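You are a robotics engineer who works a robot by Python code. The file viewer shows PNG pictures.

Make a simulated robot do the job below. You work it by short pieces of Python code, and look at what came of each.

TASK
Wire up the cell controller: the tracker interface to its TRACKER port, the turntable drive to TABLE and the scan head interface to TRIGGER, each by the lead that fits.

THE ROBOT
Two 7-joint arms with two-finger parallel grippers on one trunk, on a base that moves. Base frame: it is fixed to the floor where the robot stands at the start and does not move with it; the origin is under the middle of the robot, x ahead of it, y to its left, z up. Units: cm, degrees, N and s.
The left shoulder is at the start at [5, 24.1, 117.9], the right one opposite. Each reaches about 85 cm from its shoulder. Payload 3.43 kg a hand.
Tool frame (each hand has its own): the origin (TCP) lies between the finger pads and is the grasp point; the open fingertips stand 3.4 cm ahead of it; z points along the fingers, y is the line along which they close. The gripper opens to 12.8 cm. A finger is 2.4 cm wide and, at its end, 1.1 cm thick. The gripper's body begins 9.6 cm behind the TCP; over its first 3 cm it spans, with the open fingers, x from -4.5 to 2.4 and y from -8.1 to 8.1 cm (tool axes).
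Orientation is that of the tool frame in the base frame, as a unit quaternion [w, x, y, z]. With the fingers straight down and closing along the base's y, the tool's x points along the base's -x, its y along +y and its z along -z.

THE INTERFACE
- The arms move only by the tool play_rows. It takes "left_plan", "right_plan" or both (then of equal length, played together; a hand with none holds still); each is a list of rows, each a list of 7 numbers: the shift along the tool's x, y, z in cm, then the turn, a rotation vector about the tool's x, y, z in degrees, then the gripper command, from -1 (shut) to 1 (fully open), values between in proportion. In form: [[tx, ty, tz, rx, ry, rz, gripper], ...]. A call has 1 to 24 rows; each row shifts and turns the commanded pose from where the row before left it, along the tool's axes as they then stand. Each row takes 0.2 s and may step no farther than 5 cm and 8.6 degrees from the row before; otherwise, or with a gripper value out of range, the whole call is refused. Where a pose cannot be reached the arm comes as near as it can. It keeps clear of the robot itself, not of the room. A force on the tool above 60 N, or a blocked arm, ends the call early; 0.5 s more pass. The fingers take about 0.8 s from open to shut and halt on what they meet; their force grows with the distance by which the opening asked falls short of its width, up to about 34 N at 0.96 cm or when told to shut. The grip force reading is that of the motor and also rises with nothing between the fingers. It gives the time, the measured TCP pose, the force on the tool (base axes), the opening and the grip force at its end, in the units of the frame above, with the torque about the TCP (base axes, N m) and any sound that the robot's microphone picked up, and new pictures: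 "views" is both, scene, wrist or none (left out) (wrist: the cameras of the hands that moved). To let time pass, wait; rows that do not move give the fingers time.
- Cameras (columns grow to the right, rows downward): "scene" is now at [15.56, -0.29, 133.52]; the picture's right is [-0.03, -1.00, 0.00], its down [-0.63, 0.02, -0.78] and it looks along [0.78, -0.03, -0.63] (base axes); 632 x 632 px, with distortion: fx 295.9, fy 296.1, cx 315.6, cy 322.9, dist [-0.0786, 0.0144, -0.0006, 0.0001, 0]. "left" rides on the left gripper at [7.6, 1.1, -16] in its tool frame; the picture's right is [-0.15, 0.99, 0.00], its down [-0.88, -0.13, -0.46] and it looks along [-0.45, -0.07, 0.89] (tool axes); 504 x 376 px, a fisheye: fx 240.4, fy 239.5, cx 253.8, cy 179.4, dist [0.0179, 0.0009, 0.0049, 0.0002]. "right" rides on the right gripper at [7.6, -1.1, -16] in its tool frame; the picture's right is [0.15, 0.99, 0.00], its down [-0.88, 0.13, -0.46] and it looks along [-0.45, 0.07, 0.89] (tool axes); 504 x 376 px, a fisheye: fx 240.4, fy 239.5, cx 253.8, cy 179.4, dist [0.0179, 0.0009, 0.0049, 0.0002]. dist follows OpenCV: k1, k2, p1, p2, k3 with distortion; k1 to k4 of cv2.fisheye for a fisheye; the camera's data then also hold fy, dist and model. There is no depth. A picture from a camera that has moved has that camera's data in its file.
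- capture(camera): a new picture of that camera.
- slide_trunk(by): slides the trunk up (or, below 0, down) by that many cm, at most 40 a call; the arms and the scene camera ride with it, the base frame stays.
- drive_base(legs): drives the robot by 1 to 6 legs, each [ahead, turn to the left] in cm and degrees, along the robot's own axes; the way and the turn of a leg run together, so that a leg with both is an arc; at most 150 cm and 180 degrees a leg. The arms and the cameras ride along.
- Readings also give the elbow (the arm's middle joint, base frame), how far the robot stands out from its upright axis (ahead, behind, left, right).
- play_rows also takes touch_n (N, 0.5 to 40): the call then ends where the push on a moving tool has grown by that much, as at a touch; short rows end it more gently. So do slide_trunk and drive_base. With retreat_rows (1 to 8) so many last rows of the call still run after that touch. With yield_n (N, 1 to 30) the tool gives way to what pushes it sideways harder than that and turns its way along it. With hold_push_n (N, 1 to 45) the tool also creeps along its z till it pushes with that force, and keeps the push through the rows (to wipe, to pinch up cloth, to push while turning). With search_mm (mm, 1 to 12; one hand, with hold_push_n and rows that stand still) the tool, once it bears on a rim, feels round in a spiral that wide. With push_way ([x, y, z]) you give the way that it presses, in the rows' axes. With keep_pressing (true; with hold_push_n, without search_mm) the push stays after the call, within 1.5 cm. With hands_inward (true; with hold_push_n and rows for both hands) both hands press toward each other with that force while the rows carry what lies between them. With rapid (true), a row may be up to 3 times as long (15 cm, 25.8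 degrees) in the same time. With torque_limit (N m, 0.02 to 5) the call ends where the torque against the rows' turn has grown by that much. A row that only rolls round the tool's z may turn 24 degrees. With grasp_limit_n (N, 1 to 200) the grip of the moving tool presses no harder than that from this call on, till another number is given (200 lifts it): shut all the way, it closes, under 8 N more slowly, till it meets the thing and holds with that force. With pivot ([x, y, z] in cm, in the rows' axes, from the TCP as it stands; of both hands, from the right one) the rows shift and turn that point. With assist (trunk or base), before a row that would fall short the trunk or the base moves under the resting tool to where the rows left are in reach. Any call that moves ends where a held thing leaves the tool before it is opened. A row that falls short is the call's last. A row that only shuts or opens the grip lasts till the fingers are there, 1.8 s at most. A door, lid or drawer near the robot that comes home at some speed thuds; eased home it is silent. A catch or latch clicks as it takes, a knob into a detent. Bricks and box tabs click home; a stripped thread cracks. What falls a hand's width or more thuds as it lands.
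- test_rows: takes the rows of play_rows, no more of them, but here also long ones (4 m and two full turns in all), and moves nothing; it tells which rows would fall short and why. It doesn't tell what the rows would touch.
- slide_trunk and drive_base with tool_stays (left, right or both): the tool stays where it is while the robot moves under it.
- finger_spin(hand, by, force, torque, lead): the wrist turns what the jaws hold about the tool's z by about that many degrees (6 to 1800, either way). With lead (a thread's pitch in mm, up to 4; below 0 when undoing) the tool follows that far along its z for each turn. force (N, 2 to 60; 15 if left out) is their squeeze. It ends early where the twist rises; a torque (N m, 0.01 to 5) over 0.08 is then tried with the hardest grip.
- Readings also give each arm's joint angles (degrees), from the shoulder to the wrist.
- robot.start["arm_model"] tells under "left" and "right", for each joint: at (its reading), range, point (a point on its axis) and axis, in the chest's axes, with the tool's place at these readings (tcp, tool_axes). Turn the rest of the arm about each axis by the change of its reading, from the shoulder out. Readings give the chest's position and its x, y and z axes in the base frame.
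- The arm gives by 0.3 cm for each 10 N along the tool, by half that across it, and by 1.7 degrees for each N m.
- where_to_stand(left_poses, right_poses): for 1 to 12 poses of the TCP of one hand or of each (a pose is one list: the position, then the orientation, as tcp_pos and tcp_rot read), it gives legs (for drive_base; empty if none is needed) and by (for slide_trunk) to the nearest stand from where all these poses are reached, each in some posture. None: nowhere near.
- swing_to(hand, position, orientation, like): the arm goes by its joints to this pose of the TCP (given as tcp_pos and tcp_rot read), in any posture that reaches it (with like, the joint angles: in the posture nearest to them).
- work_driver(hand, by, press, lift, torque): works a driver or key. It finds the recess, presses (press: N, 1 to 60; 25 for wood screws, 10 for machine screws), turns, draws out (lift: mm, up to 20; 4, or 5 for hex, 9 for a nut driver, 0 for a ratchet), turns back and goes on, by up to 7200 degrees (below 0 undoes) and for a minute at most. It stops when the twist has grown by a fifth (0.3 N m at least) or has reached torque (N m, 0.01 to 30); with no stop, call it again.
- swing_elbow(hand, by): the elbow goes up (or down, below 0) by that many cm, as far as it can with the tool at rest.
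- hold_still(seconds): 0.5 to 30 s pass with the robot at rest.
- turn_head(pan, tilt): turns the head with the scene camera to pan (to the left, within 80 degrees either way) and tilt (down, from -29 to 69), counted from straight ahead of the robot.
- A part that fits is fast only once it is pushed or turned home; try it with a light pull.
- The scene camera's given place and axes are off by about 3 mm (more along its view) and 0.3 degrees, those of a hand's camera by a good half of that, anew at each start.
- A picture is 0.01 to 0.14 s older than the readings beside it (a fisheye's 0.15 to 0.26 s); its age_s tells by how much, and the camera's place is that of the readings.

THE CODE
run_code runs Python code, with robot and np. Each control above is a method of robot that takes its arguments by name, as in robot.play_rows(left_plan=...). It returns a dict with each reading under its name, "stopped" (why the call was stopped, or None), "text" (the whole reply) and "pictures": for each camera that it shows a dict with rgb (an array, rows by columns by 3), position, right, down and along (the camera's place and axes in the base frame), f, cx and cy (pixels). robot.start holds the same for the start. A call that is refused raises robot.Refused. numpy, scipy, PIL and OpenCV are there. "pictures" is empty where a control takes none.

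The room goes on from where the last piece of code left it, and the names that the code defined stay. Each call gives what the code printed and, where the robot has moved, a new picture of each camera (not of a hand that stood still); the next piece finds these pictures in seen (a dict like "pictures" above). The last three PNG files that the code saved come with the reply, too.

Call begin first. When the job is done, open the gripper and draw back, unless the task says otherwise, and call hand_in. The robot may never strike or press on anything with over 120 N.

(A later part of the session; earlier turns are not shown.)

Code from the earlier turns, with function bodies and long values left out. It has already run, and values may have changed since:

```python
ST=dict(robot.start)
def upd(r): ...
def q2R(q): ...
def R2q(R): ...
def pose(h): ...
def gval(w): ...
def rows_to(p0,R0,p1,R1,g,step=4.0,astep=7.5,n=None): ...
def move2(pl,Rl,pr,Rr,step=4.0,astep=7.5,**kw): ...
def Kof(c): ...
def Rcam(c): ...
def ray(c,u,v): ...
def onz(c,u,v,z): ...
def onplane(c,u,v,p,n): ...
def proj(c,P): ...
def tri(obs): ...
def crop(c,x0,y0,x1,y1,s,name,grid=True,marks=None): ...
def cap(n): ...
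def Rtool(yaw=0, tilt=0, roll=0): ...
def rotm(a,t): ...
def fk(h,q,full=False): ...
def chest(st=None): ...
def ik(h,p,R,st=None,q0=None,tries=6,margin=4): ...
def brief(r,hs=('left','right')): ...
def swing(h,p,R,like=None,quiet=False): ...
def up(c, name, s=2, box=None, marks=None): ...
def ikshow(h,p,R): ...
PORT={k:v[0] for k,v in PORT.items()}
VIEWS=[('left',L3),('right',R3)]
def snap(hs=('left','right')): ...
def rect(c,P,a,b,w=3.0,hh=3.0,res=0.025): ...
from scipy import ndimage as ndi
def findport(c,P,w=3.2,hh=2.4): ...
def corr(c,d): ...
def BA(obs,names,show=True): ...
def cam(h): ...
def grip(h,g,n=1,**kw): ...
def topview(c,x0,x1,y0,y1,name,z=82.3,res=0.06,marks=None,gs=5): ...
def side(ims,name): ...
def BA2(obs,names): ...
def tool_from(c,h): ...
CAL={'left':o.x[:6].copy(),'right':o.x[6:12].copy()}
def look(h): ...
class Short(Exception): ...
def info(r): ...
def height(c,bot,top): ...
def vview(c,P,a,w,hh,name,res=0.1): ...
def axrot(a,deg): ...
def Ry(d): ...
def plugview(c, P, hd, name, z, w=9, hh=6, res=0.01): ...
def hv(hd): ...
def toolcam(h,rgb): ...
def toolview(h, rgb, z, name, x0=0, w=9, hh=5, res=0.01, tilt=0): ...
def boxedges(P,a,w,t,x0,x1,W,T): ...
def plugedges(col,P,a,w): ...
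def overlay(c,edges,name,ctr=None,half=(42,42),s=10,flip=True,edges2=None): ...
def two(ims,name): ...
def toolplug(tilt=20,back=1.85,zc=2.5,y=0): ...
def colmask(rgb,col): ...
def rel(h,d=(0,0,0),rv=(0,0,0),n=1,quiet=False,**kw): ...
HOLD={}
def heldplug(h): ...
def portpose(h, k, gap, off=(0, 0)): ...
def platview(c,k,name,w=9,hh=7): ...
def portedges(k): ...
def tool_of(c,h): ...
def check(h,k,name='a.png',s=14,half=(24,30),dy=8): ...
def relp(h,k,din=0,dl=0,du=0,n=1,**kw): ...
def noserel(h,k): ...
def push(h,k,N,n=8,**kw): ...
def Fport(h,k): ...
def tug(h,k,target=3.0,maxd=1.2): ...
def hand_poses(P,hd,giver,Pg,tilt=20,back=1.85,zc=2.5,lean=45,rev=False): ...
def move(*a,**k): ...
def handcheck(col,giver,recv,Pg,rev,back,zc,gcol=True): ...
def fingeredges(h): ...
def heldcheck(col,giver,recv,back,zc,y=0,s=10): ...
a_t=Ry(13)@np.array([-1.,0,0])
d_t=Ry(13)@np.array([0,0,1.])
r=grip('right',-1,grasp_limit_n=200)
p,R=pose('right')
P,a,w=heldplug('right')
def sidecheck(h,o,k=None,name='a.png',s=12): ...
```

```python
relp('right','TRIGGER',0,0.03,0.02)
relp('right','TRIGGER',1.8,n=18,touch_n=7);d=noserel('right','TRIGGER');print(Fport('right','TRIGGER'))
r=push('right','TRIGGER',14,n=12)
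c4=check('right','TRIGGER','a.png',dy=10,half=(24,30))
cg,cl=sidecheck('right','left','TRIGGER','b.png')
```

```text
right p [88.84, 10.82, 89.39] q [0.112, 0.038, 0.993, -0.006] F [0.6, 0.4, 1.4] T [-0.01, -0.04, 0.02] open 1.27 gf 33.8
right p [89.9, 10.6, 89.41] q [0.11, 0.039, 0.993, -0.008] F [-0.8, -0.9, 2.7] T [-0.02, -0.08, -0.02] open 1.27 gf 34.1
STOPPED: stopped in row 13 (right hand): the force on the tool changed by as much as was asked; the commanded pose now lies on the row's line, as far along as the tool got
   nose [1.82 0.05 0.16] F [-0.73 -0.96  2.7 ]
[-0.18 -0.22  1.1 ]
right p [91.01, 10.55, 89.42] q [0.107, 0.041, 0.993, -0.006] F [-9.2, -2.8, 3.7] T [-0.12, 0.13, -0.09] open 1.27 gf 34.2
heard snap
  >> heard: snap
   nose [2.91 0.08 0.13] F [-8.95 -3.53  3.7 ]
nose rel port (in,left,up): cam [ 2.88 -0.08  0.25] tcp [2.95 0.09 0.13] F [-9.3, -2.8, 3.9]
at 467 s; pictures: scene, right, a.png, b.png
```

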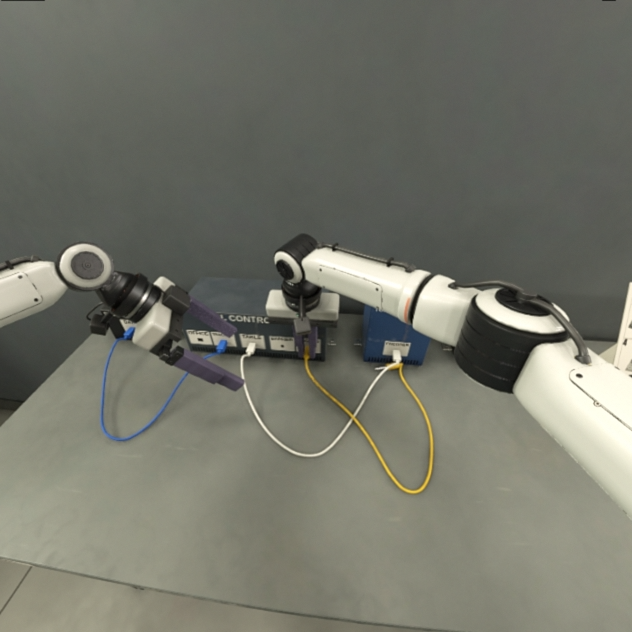

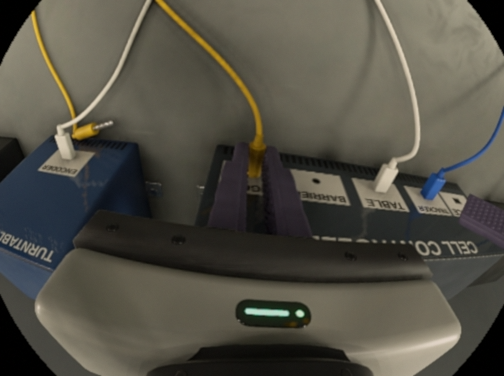

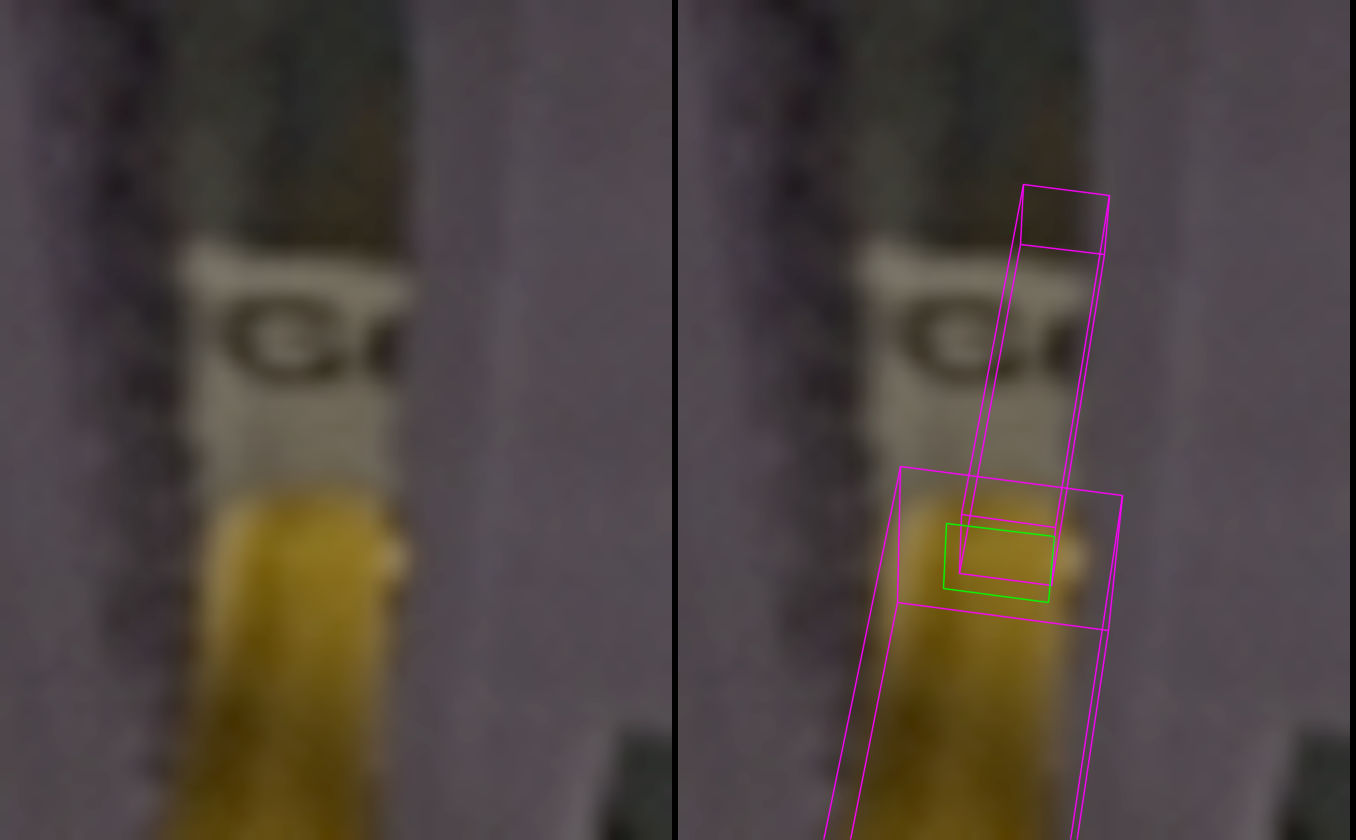

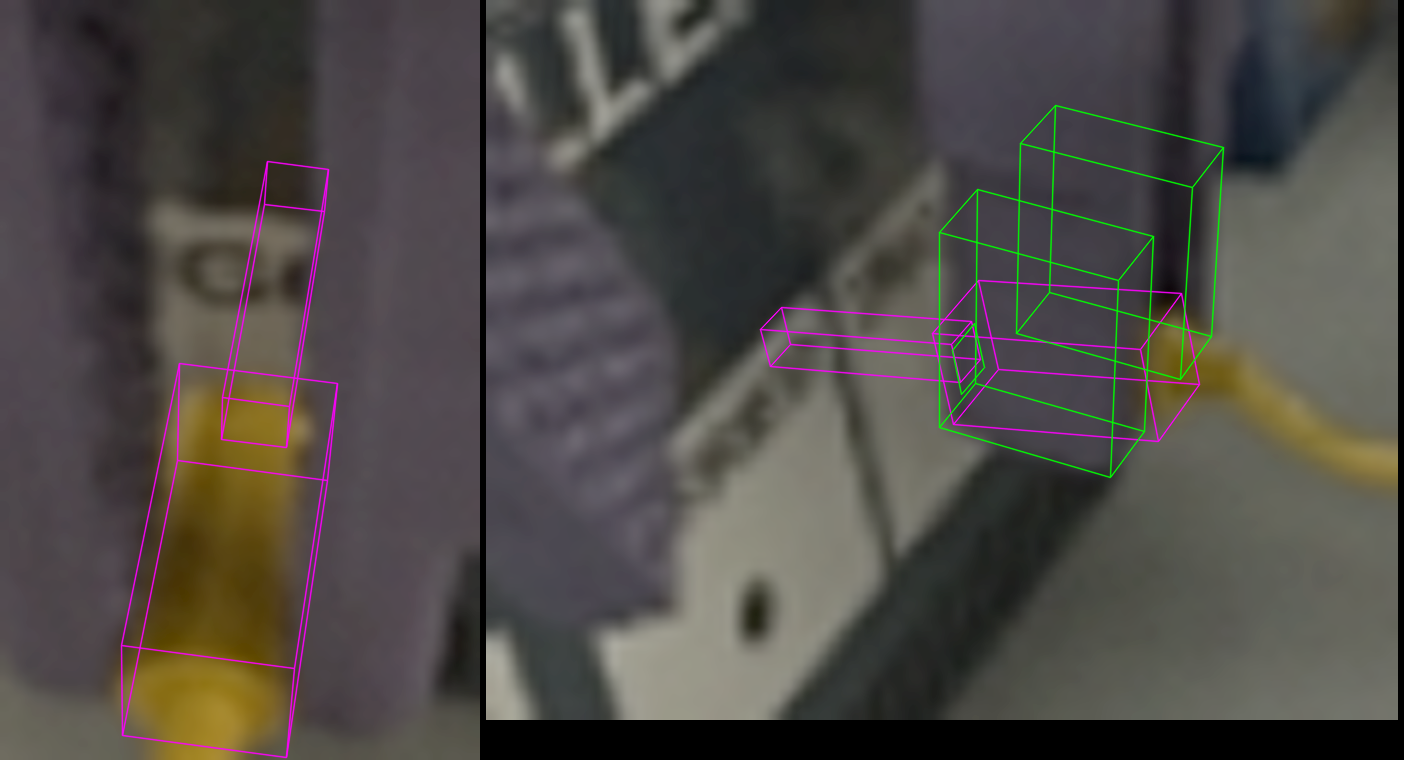

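```python
r=push('right','TRIGGER',14,n=5)
F,d=tug('right','TRIGGER',target=2.0);print(F,d)
relp('right','TRIGGER',0.035*F[0],0,0);print(Fport('right','TRIGGER'))
grip('right',gval(2.9))
rel('right',[0,0,-5],n=5)
move('left',[72,34,104],Rtool(-30,20),g=gval(4),quiet=True)
move('right',[84,6,97],Rtool(-4,25),g=gval(9),step=2)
c=look('right');overlay(c,[],'a.png',ctr=proj(c,PORT['TRIGGER'])[0],half=(50,35),s=8)
move('right',[79,-15,98],Rtool(10,20),step=3)
c=look('right');topview(c,62,96,-30,6,'b.png',z=82.4,res=0.035,gs=2)
```

```text
right p [91.06, 10.56, 89.57] q [0.104, 0.042, 0.994, -0.007] F [-15.0, -3.2, 3.2] T [-0.13, 0.18, -0.13] open 1.27 gf 34.2
   nose [2.94 0.08 0.25] F [-14.7   -4.39   3.2 ]
   nose [2.94 0.08 0.25] F [-13.57  -4.7    4.1 ]
   nose [2.94 0.08 0.27] F [-8.39 -2.98  2.8 ]
   nose [2.94 0.08 0.25] F [-7.37 -1.9   2.  ]
   nose [2.94 0.08 0.26] F [-3.71  1.21  1.2 ]
   nose [2.94 0.08 0.26] F [-2.03  1.54  0.  ]
   nose [2.94 0.09 0.27] F [-0.42  2.77 -2.9 ]
   nose [2.94 0.09 0.28] F [ 0.11  2.32 -0.9 ]
   nose [2.97 0.11 0.19] F [ 1.47  1.62 -0.3 ]
   nose [2.97 0.11 0.19] F [1.58 1.53 0.3 ]
   nose [2.97 0.08 0.19] F [ 4.02  1.13 -0.9 ]
[ 4.02  1.13 -0.9 ] 0.8700000000000003
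right p [91.04, 10.55, 89.42] q [0.112, 0.041, 0.993, -0.005] F [2.2, -0.3, 0.3] T [0.0, -0.05, 0.06] open 1.27 gf 34.1
[ 2.39 -1.01  0.8 ]
right p [90.86, 10.7, 89.37] q [0.112, 0.041, 0.993, -0.005] F [0.3, -0.5, -0.1] T [-0.01, 0.02, -0.04] open 2.86 gf 0.0
right p [89.81, 10.68, 94.39] q [0.112, 0.042, 0.993, -0.005] F [0.5, -0.4, 0.6] T [-0.01, 0.02, 0.02] open 2.86 gf 0.1
right p [84.16, 5.88, 96.85] q [0.216, 0.031, 0.976, -0.006] F [0.0, -0.3, -1.0] T [0.01, 0.01, -0.04] open 9.04 gf 0.1
right p [79.02, -14.84, 98.02] q [0.173, -0.088, 0.981, 0.016] F [0.4, 0.0, 1.2] T [-0.01, 0.01, -0.01] open 9.04 gf 0.0
at 486 s; pictures: scene, right, left, a.png, b.png
```

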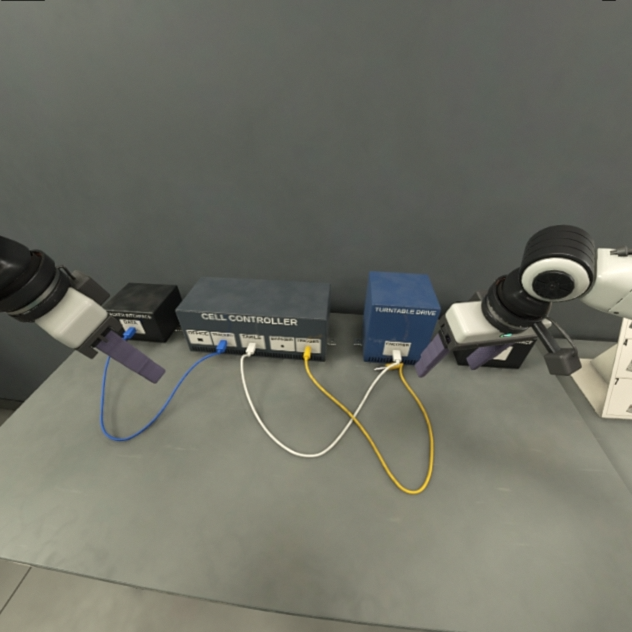

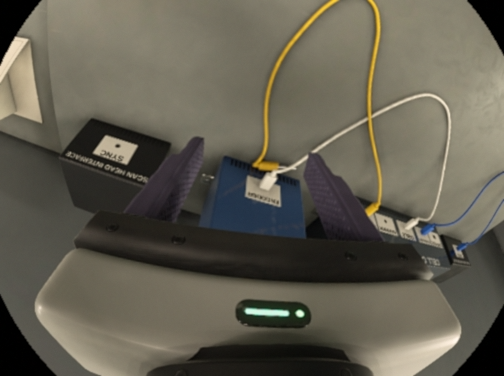

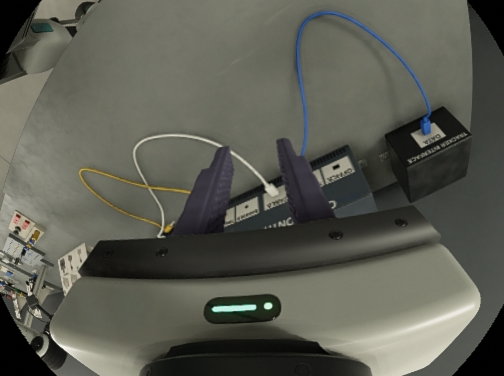

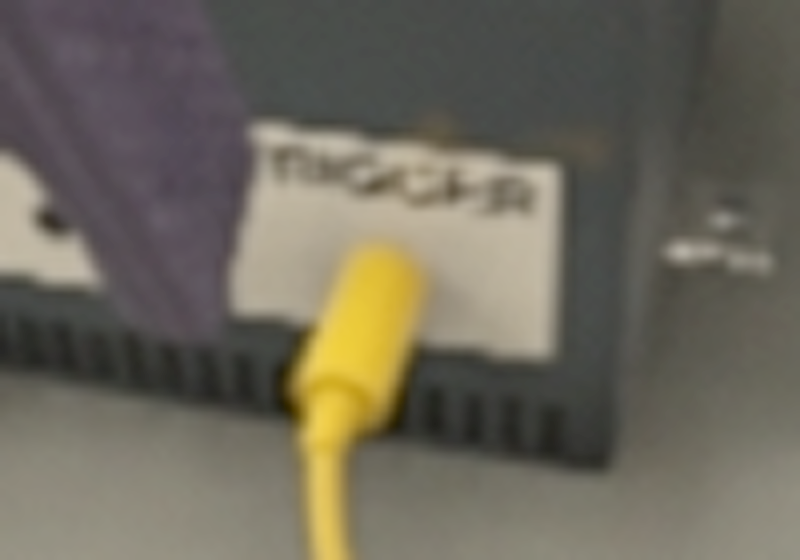

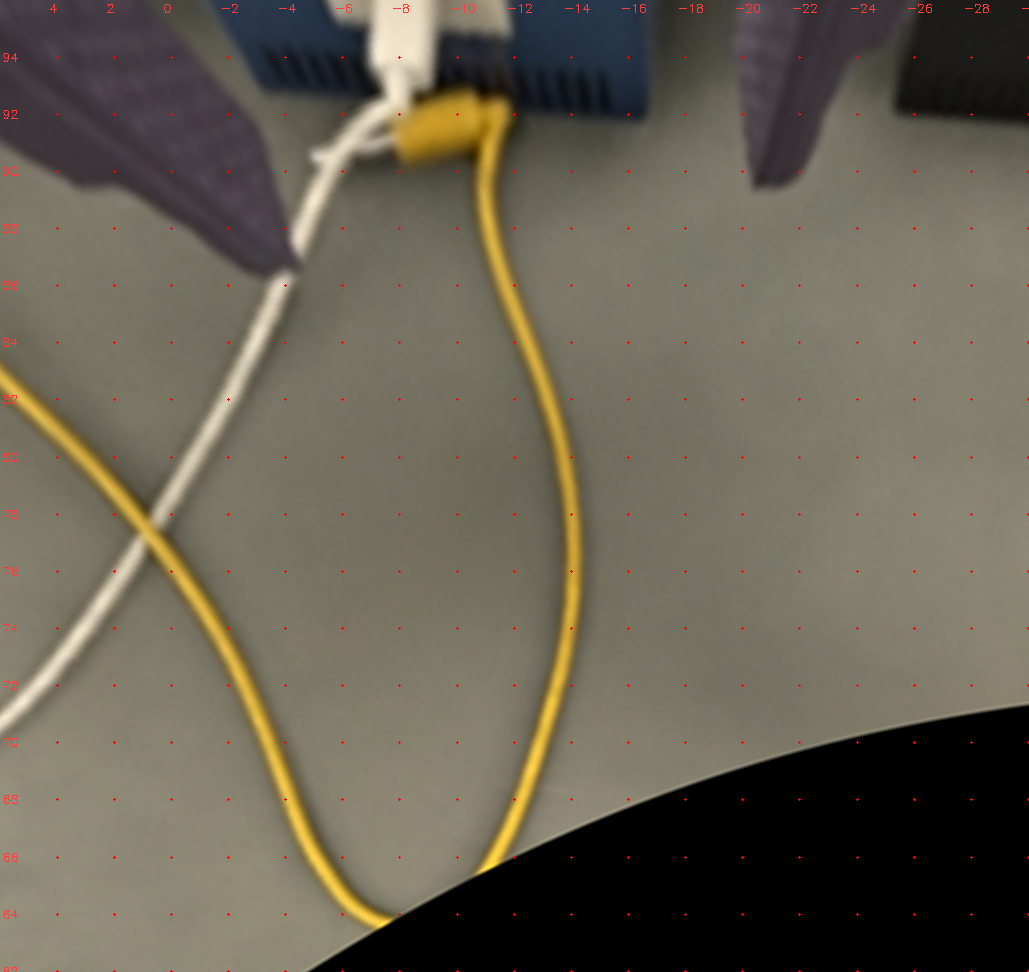

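```python
R=Rtool(18,0)
move('right',[82.5,-13.0,91],R,g=gval(2.6),step=2)
move('right',[82.5,-13.0,86.4],R,step=1,touch_n=3)
move('right',[82.5,-13.0,85.48],R,step=0.25,touch_n=3)
r=grip('right',-1,grasp_limit_n=12)
assert 0.25<r['right_opening']<0.55
move('right',[75,-17,85.9],Rtool(18,0),step=1,touch_n=5)
move('right',[71,-24,85.9],Rtool(10,0),step=1,touch_n=5)
c=look('right')
```

```text
right p [82.75, -12.99, 91.12] q [0.0, -0.158, 0.987, -0.002] F [-0.2, 0.7, 0.9] T [0.02, 0.02, 0.0] open 2.55 gf 0.0
right p [82.45, -12.91, 86.37] q [0.0, -0.153, 0.988, 0.003] F [0.3, 0.7, 0.6] T [0.0, -0.01, 0.01] open 2.55 gf 0.1
right p [82.43, -13.02, 85.52] q [0.0, -0.157, 0.988, -0.001] F [-0.6, -0.7, -1.5] T [0.01, 0.0, 0.0] open 2.55 gf 0.0
right p [82.43, -13.01, 85.52] q [0.0, -0.157, 0.988, -0.001] F [1.2, 0.4, -0.3] T [0.03, 0.0, 0.01] open 0.37 gf 14.3
right p [75.03, -16.93, 85.69] q [0.0, -0.157, 0.988, -0.001] F [-0.2, -0.1, -0.5] T [0.02, 0.01, 0.01] open 0.37 gf 14.3
right p [70.72, -24.11, 86.08] q [0.004, -0.086, 0.996, 0.001] F [-0.1, -0.2, -0.4] T [-0.01, -0.03, -0.01] open 0.37 gf 14.1
at 503 s; pictures: scene, right
```

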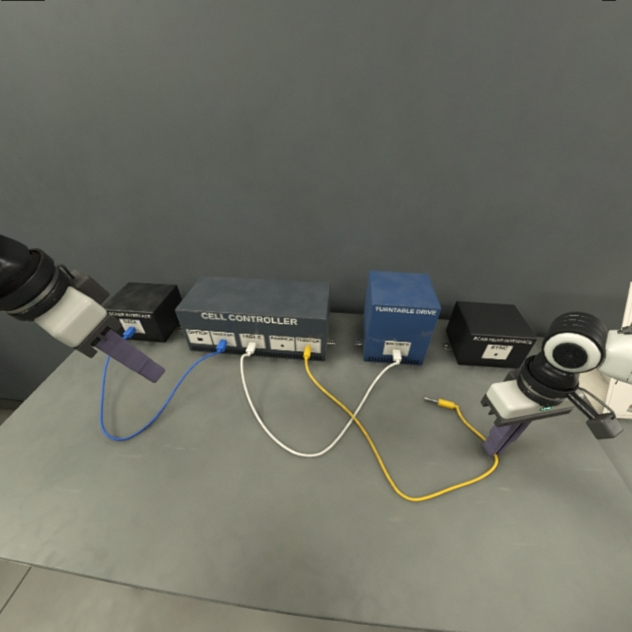

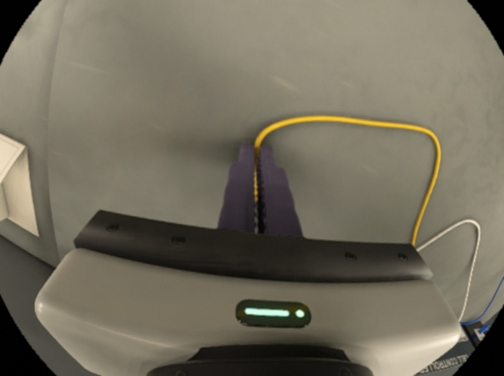

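```python
grip('right',gval(2.6))
p,R=pose('right');move('right',p+[0,0,6],R,step=2)
upd(robot.hold_still(seconds=1.0));S=cap('scene');crop(S,410,385,480,425,12,'a.png')
m=colmask(S['rgb'],'yellow')>0.5
m=ndi.binary_opening(m,np.ones((5,5)));lab,n=ndi.label(m)
for i in range(1,n+1):
    v,u=ndi.center_of_mass(lab==i);print(u,v,(lab==i).sum(),onz(S,u,v,82.7))
```

```text
right p [70.73, -24.1, 86.08] q [0.003, -0.087, 0.996, 0.001] F [0.0, 0.5, -1.3] T [0.0, 0.05, 0.0] open 2.6 gf 0.0
right p [70.65, -23.99, 92.03] q [0.004, -0.087, 0.996, 0.002] F [-0.9, -0.5, 0.1] T [0.0, 0.0, 0.04] open 2.6 gf 0.0
306.2315789473684 354.38947368421054 95 [95.11 11.17 82.7 ]
447.72566371681415 400.1061946902655 113 [ 82.21 -19.19  82.7 ]
at 507 s; pictures: scene, right, a.png
```

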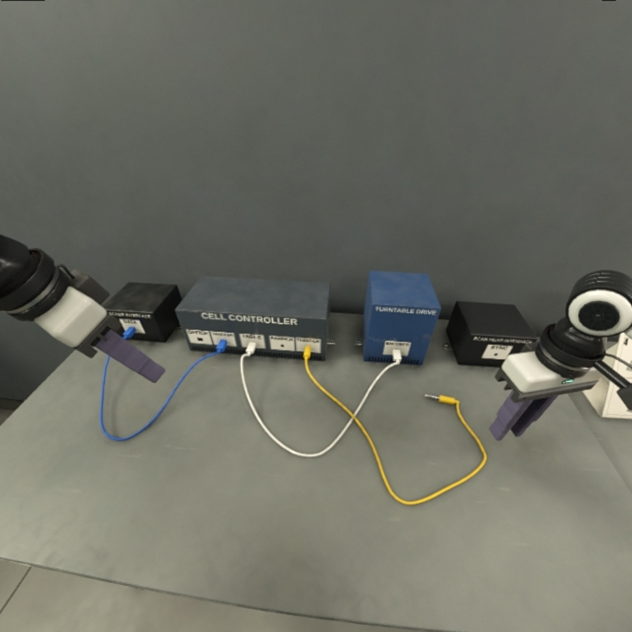

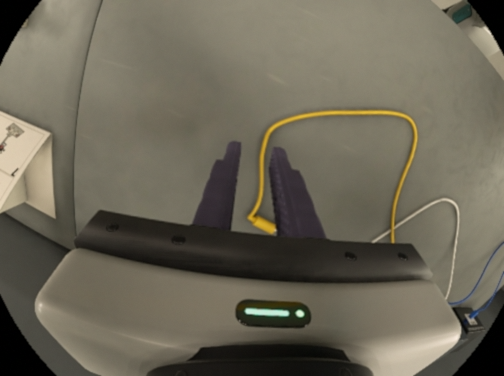

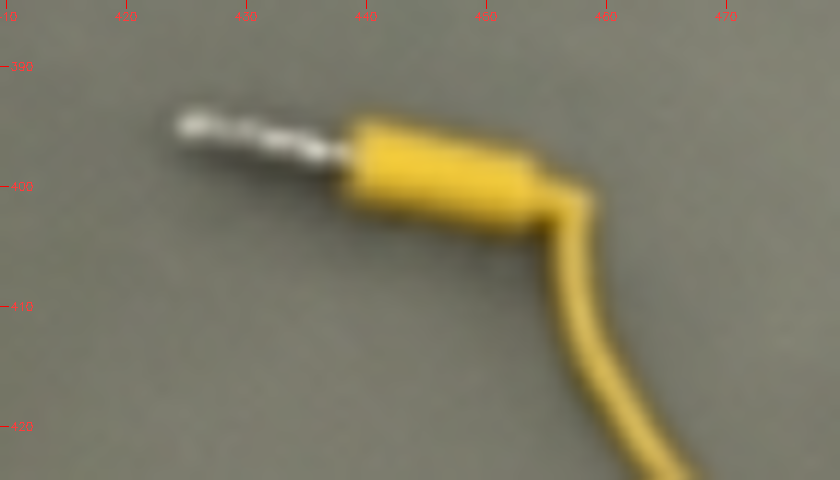

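```python
pb=onz(S,446.5,399.4,82.7);pt=onz(S,425,394.7,82.7);hd=np.degrees(np.arctan2(*(pt-pb)[1::-1]));print(pb,hd)
pb=pb+[-0.4,0,0];R=Rtool(hd,13)
move('right',[77,-22,93],R,g=gval(3.2),step=2)
move('right',pb-R@[0,0,3.06]+[0,0,2.4],R,step=1.2,touch_n=3)
c=look('right');f=plugview(c,pb,hd,'a.png',82.7,w=11)
```

```text
[ 82.39 -18.99  82.7 ] 74.47751372774077
right p [77.07, -22.04, 92.95] q [0.092, -0.601, 0.791, 0.072] F [0.4, -0.1, 0.5] T [0.03, -0.02, -0.02] open 3.16 gf 0.0
right p [81.94, -19.86, 88.12] q [0.089, -0.601, 0.792, 0.067] F [0.2, 0.0, -0.3] T [-0.01, -0.04, -0.03] open 3.16 gf 0.0
at 513 s; pictures: scene, right, a.png
```

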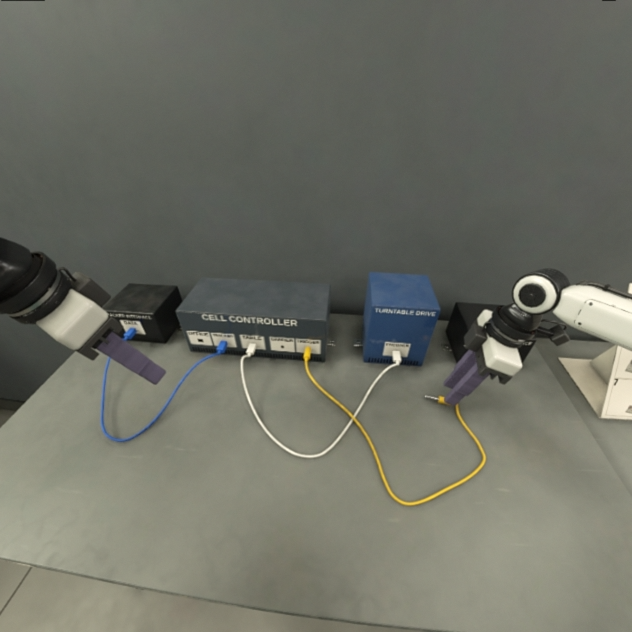

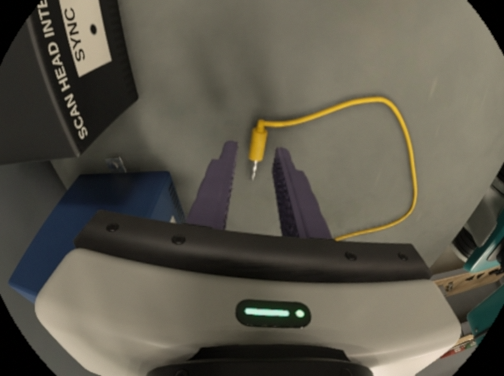

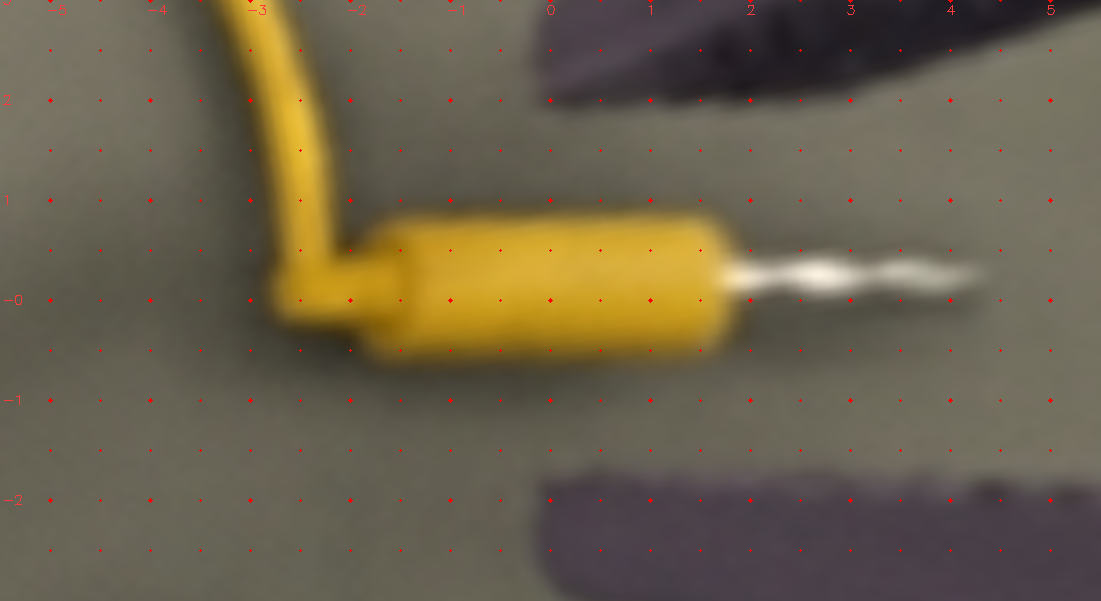

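```python
Pf=f(690,285);hd=hd+0.7;R=Rtool(hd,13);C=Pf-hv(hd)*1.65;C[2]=82.76
t=C-R@[0,0,3.06]
move('right',t+[0,0,0.8],R,step=1,touch_n=3)
move('right',t,R,step=0.25,touch_n=3)
c=look('right');p,Rn=pose('right');zc=(p[2]-82.72)/np.cos(np.radians(13));print(zc,ST['right_wrist_force'])
toolview('right',c['rgb'],zc,'a.png',tilt=13,w=11)
```

```text
right p [81.5, -19.66, 86.55] q [0.088, -0.607, 0.787, 0.068] F [0.4, -1.0, -0.3] T [0.03, -0.03, -0.01] open 3.16 gf 0.1
right p [82.05, -19.99, 85.66] q [0.088, -0.607, 0.787, 0.067] F [0.1, 0.5, -0.6] T [-0.04, -0.02, 0.03] open 3.16 gf 0.1
3.027597117990508 [1.1, 0.5, 0.3]
at 516 s; pictures: scene, right, a.png
```

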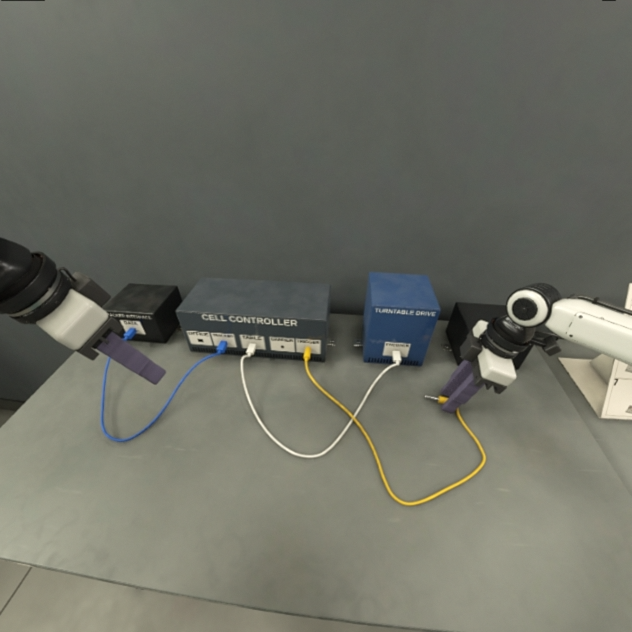

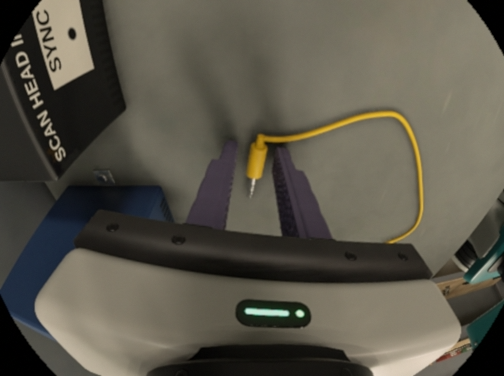

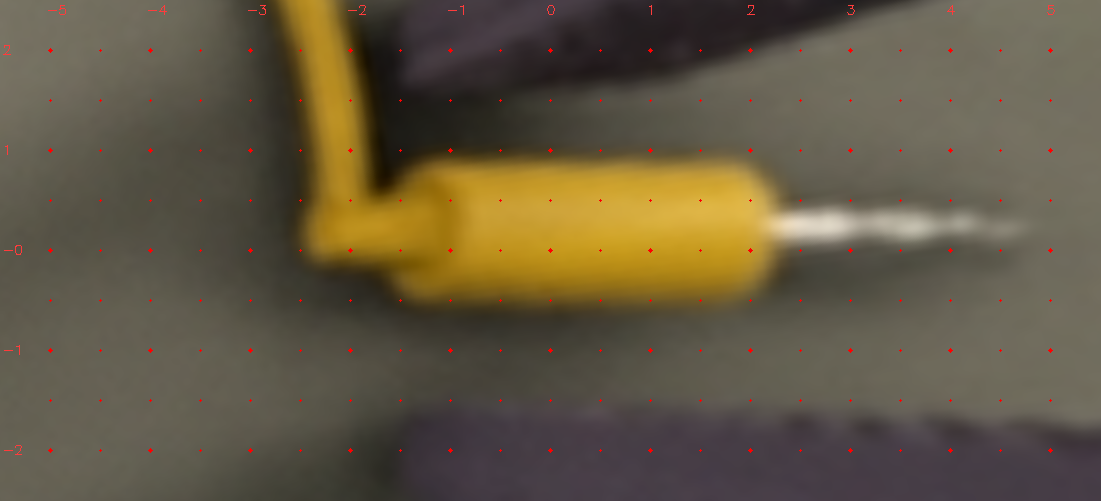

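```python
rel('right',a_t*0.06+np.array([0,0.2,0]))
r=grip('right',-1,grasp_limit_n=200)
assert 1.15<r['right_opening']<1.55
HOLD['right']=dict(col='yellow',tilt=13,back=1.7,zc=3.03,y=0.02)
p,R=pose('right');move('right',p+[0,0,1.5],R,step=0.5)
move('right',[80,-25,90],Rtool(40,13),step=1.5,astep=5)
move('right',*portpose('right','SYNC',4.0,(0,0.5)),step=1.5,astep=5)
move('right',*portpose('right','SYNC',2.5,(0,0.05)),step=1.0)
move('left',[74,5,103],Rtool(-60,30),g=gval(9),quiet=True)
move('left',[80,-17,97],Rtool(-72,38),step=2)
c4=check('right','SYNC','a.png',dy=28,half=(24,30))
cg,cl=sidecheck('right','left','SYNC','b.png')
platview(corr(VIEWS[5][1],CAL['right']),'SYNC','c.png',w=16,hh=10)
```

```text
right p [81.65, -19.83, 85.62] q [0.089, -0.607, 0.787, 0.068] F [0.4, -0.3, 0.6] T [0.02, 0.02, 0.02] open 3.16 gf 0.0
right p [81.65, -19.86, 85.61] q [0.091, -0.607, 0.786, 0.071] F [-0.3, 0.4, -0.2] T [0.01, 0.03, 0.01] open 1.26 gf 33.4
right p [81.69, -19.86, 87.22] q [0.091, -0.607, 0.786, 0.072] F [-1.4, 0.1, 0.0] T [0.01, 0.0, 0.02] open 1.26 gf 33.6
right p [79.83, -25.0, 89.91] q [0.106, -0.336, 0.935, 0.037] F [-0.3, 0.2, -0.5] T [0.0, 0.0, 0.0] open 1.26 gf 34.7
right p [82.48, -32.01, 90.05] q [0.115, 0.037, 0.993, -0.004] F [-1.0, -0.2, -0.8] T [-0.01, -0.01, -0.02] open 1.26 gf 33.8
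right p [84.09, -32.19, 89.37] q [0.114, 0.041, 0.993, -0.005] F [0.3, -0.5, -0.6] T [0.0, 0.01, 0.02] open 1.26 gf 33.6
left p [80.08, -16.9, 96.81] q [0.264, 0.553, 0.767, -0.19] F [-0.3, 0.9, -0.3] T [-0.02, 0.01, -0.02] open 9.06 gf 0.1
nose rel port (in,left,up): cam [-2.58 -0.21 -0.1 ] tcp [-2.31  0.01  0.07] F [1.7, 0.9, 0.7]
at 529 s; pictures: scene, right, left, a.png, b.png, c.png
```

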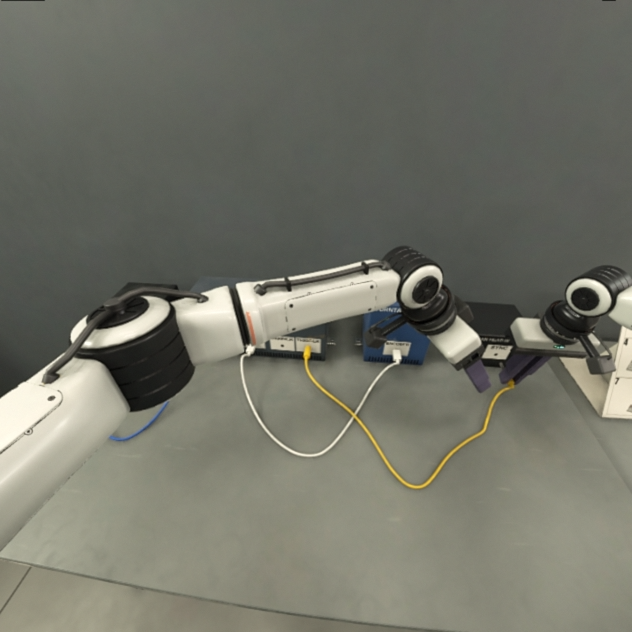

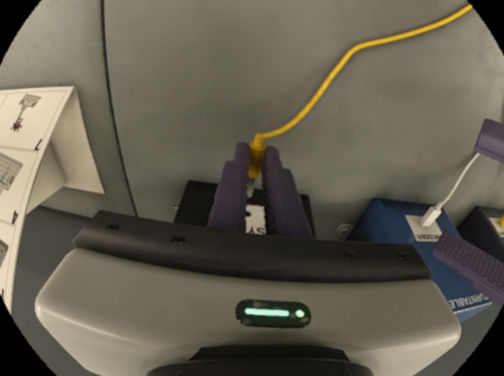

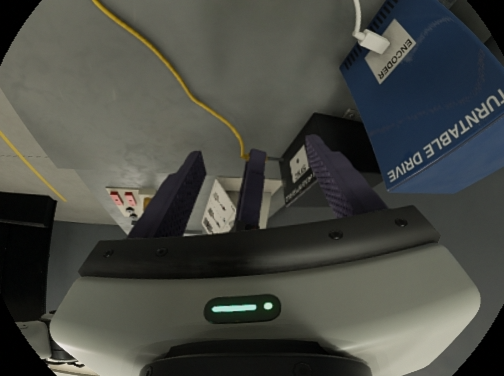

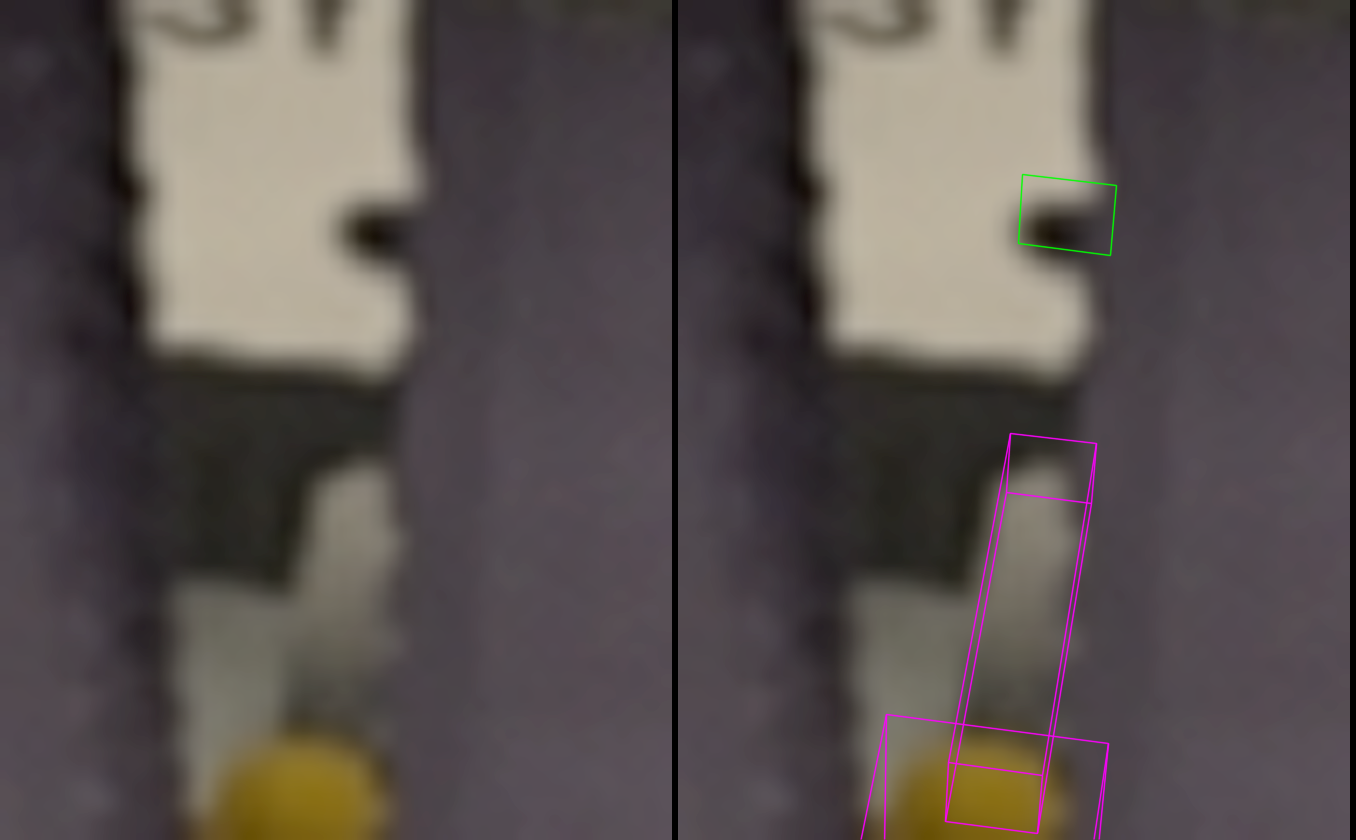

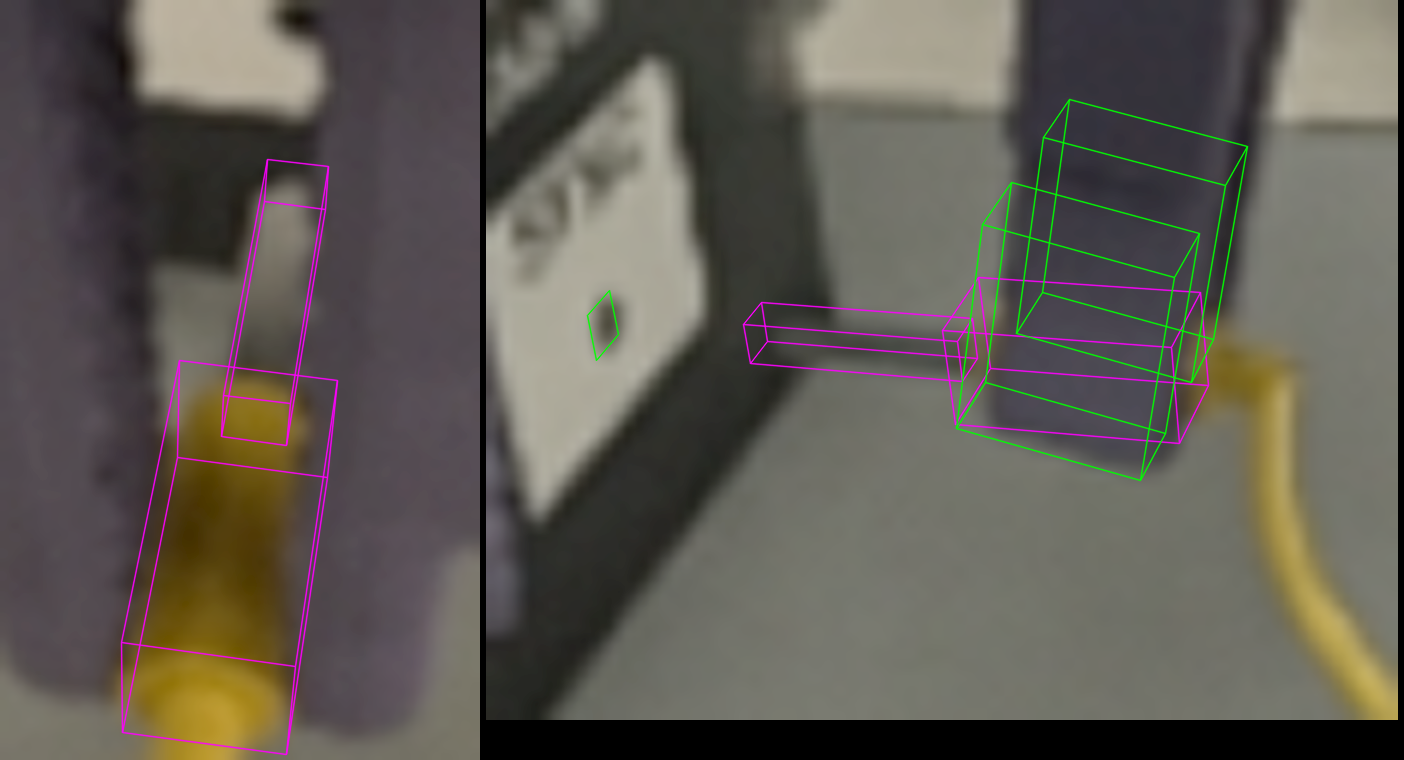

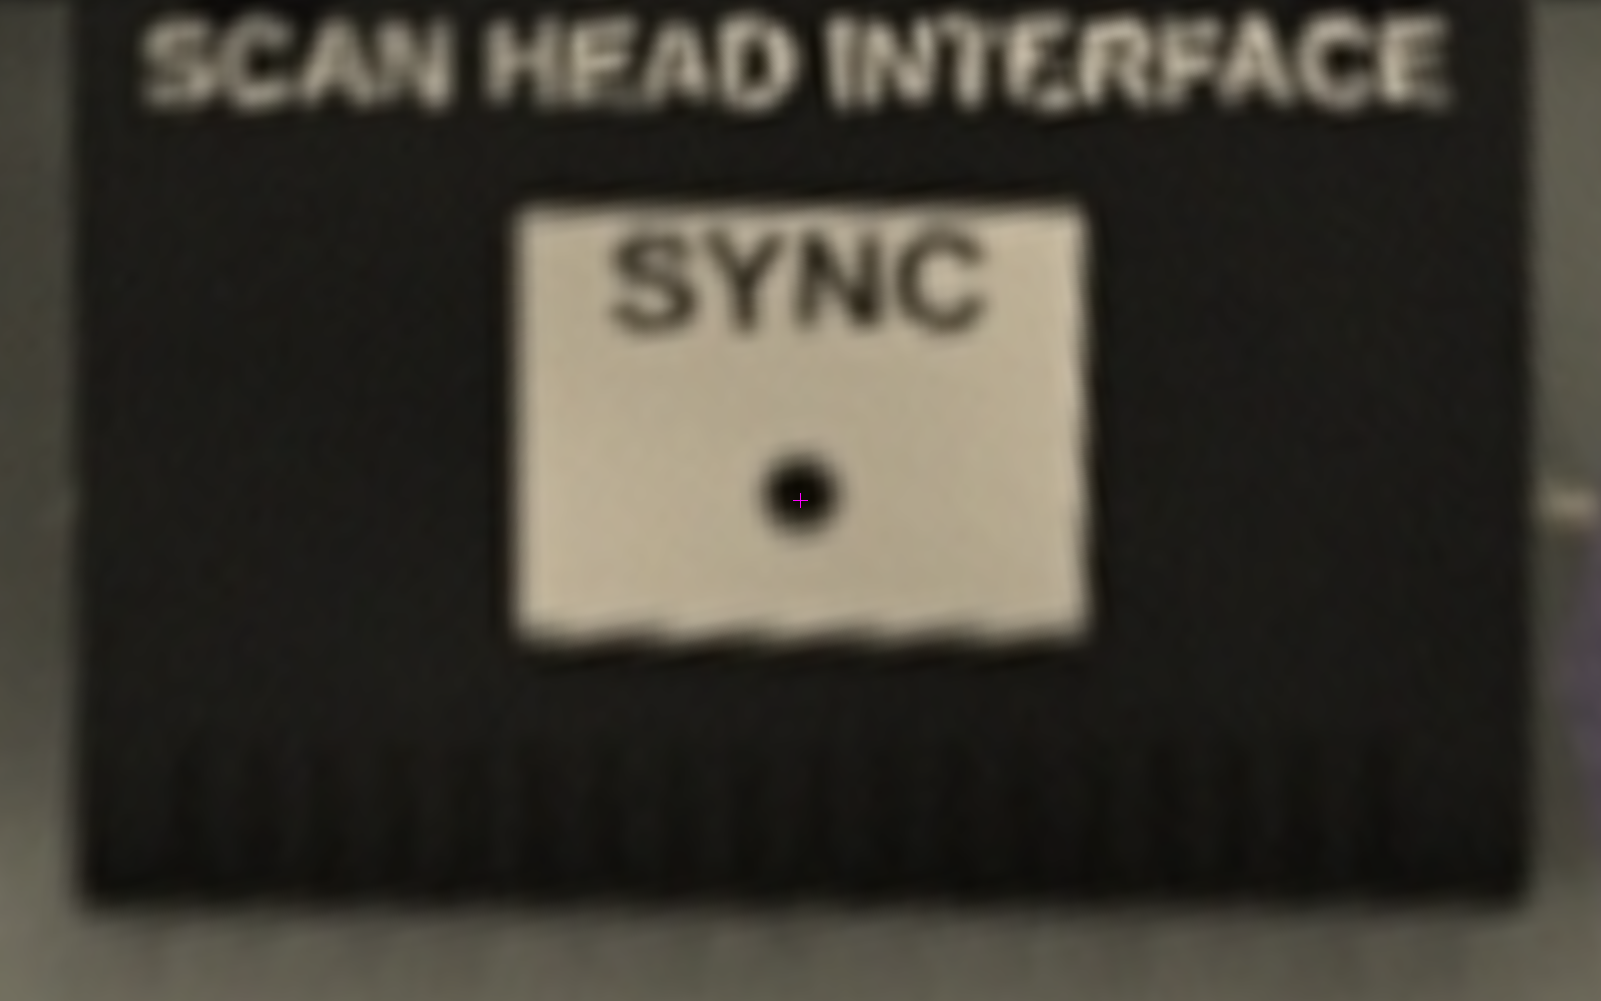

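```python
relp('right','SYNC',1.8,0.19,0.03,n=6,touch_n=3);noserel('right','SYNC')
c4=check('right','SYNC','a.png',dy=22,half=(24,30))
cg,cl=sidecheck('right','left','SYNC','b.png')
```

```text
right p [85.64, -32.09, 89.27] q [0.115, 0.041, 0.993, -0.005] F [0.3, 0.2, 0.0] T [0.0, 0.0, -0.01] open 1.26 gf 34.3
   nose [-0.77  0.22 -0.02] F [0.28 0.22 0.  ]
nose rel port (in,left,up): cam [-0.91  0.07  0.1 ] tcp [-0.8   0.14 -0.04] F [-0.1, -0.9, 1.1]
at 532 s; pictures: scene, right, a.png, b.png
```

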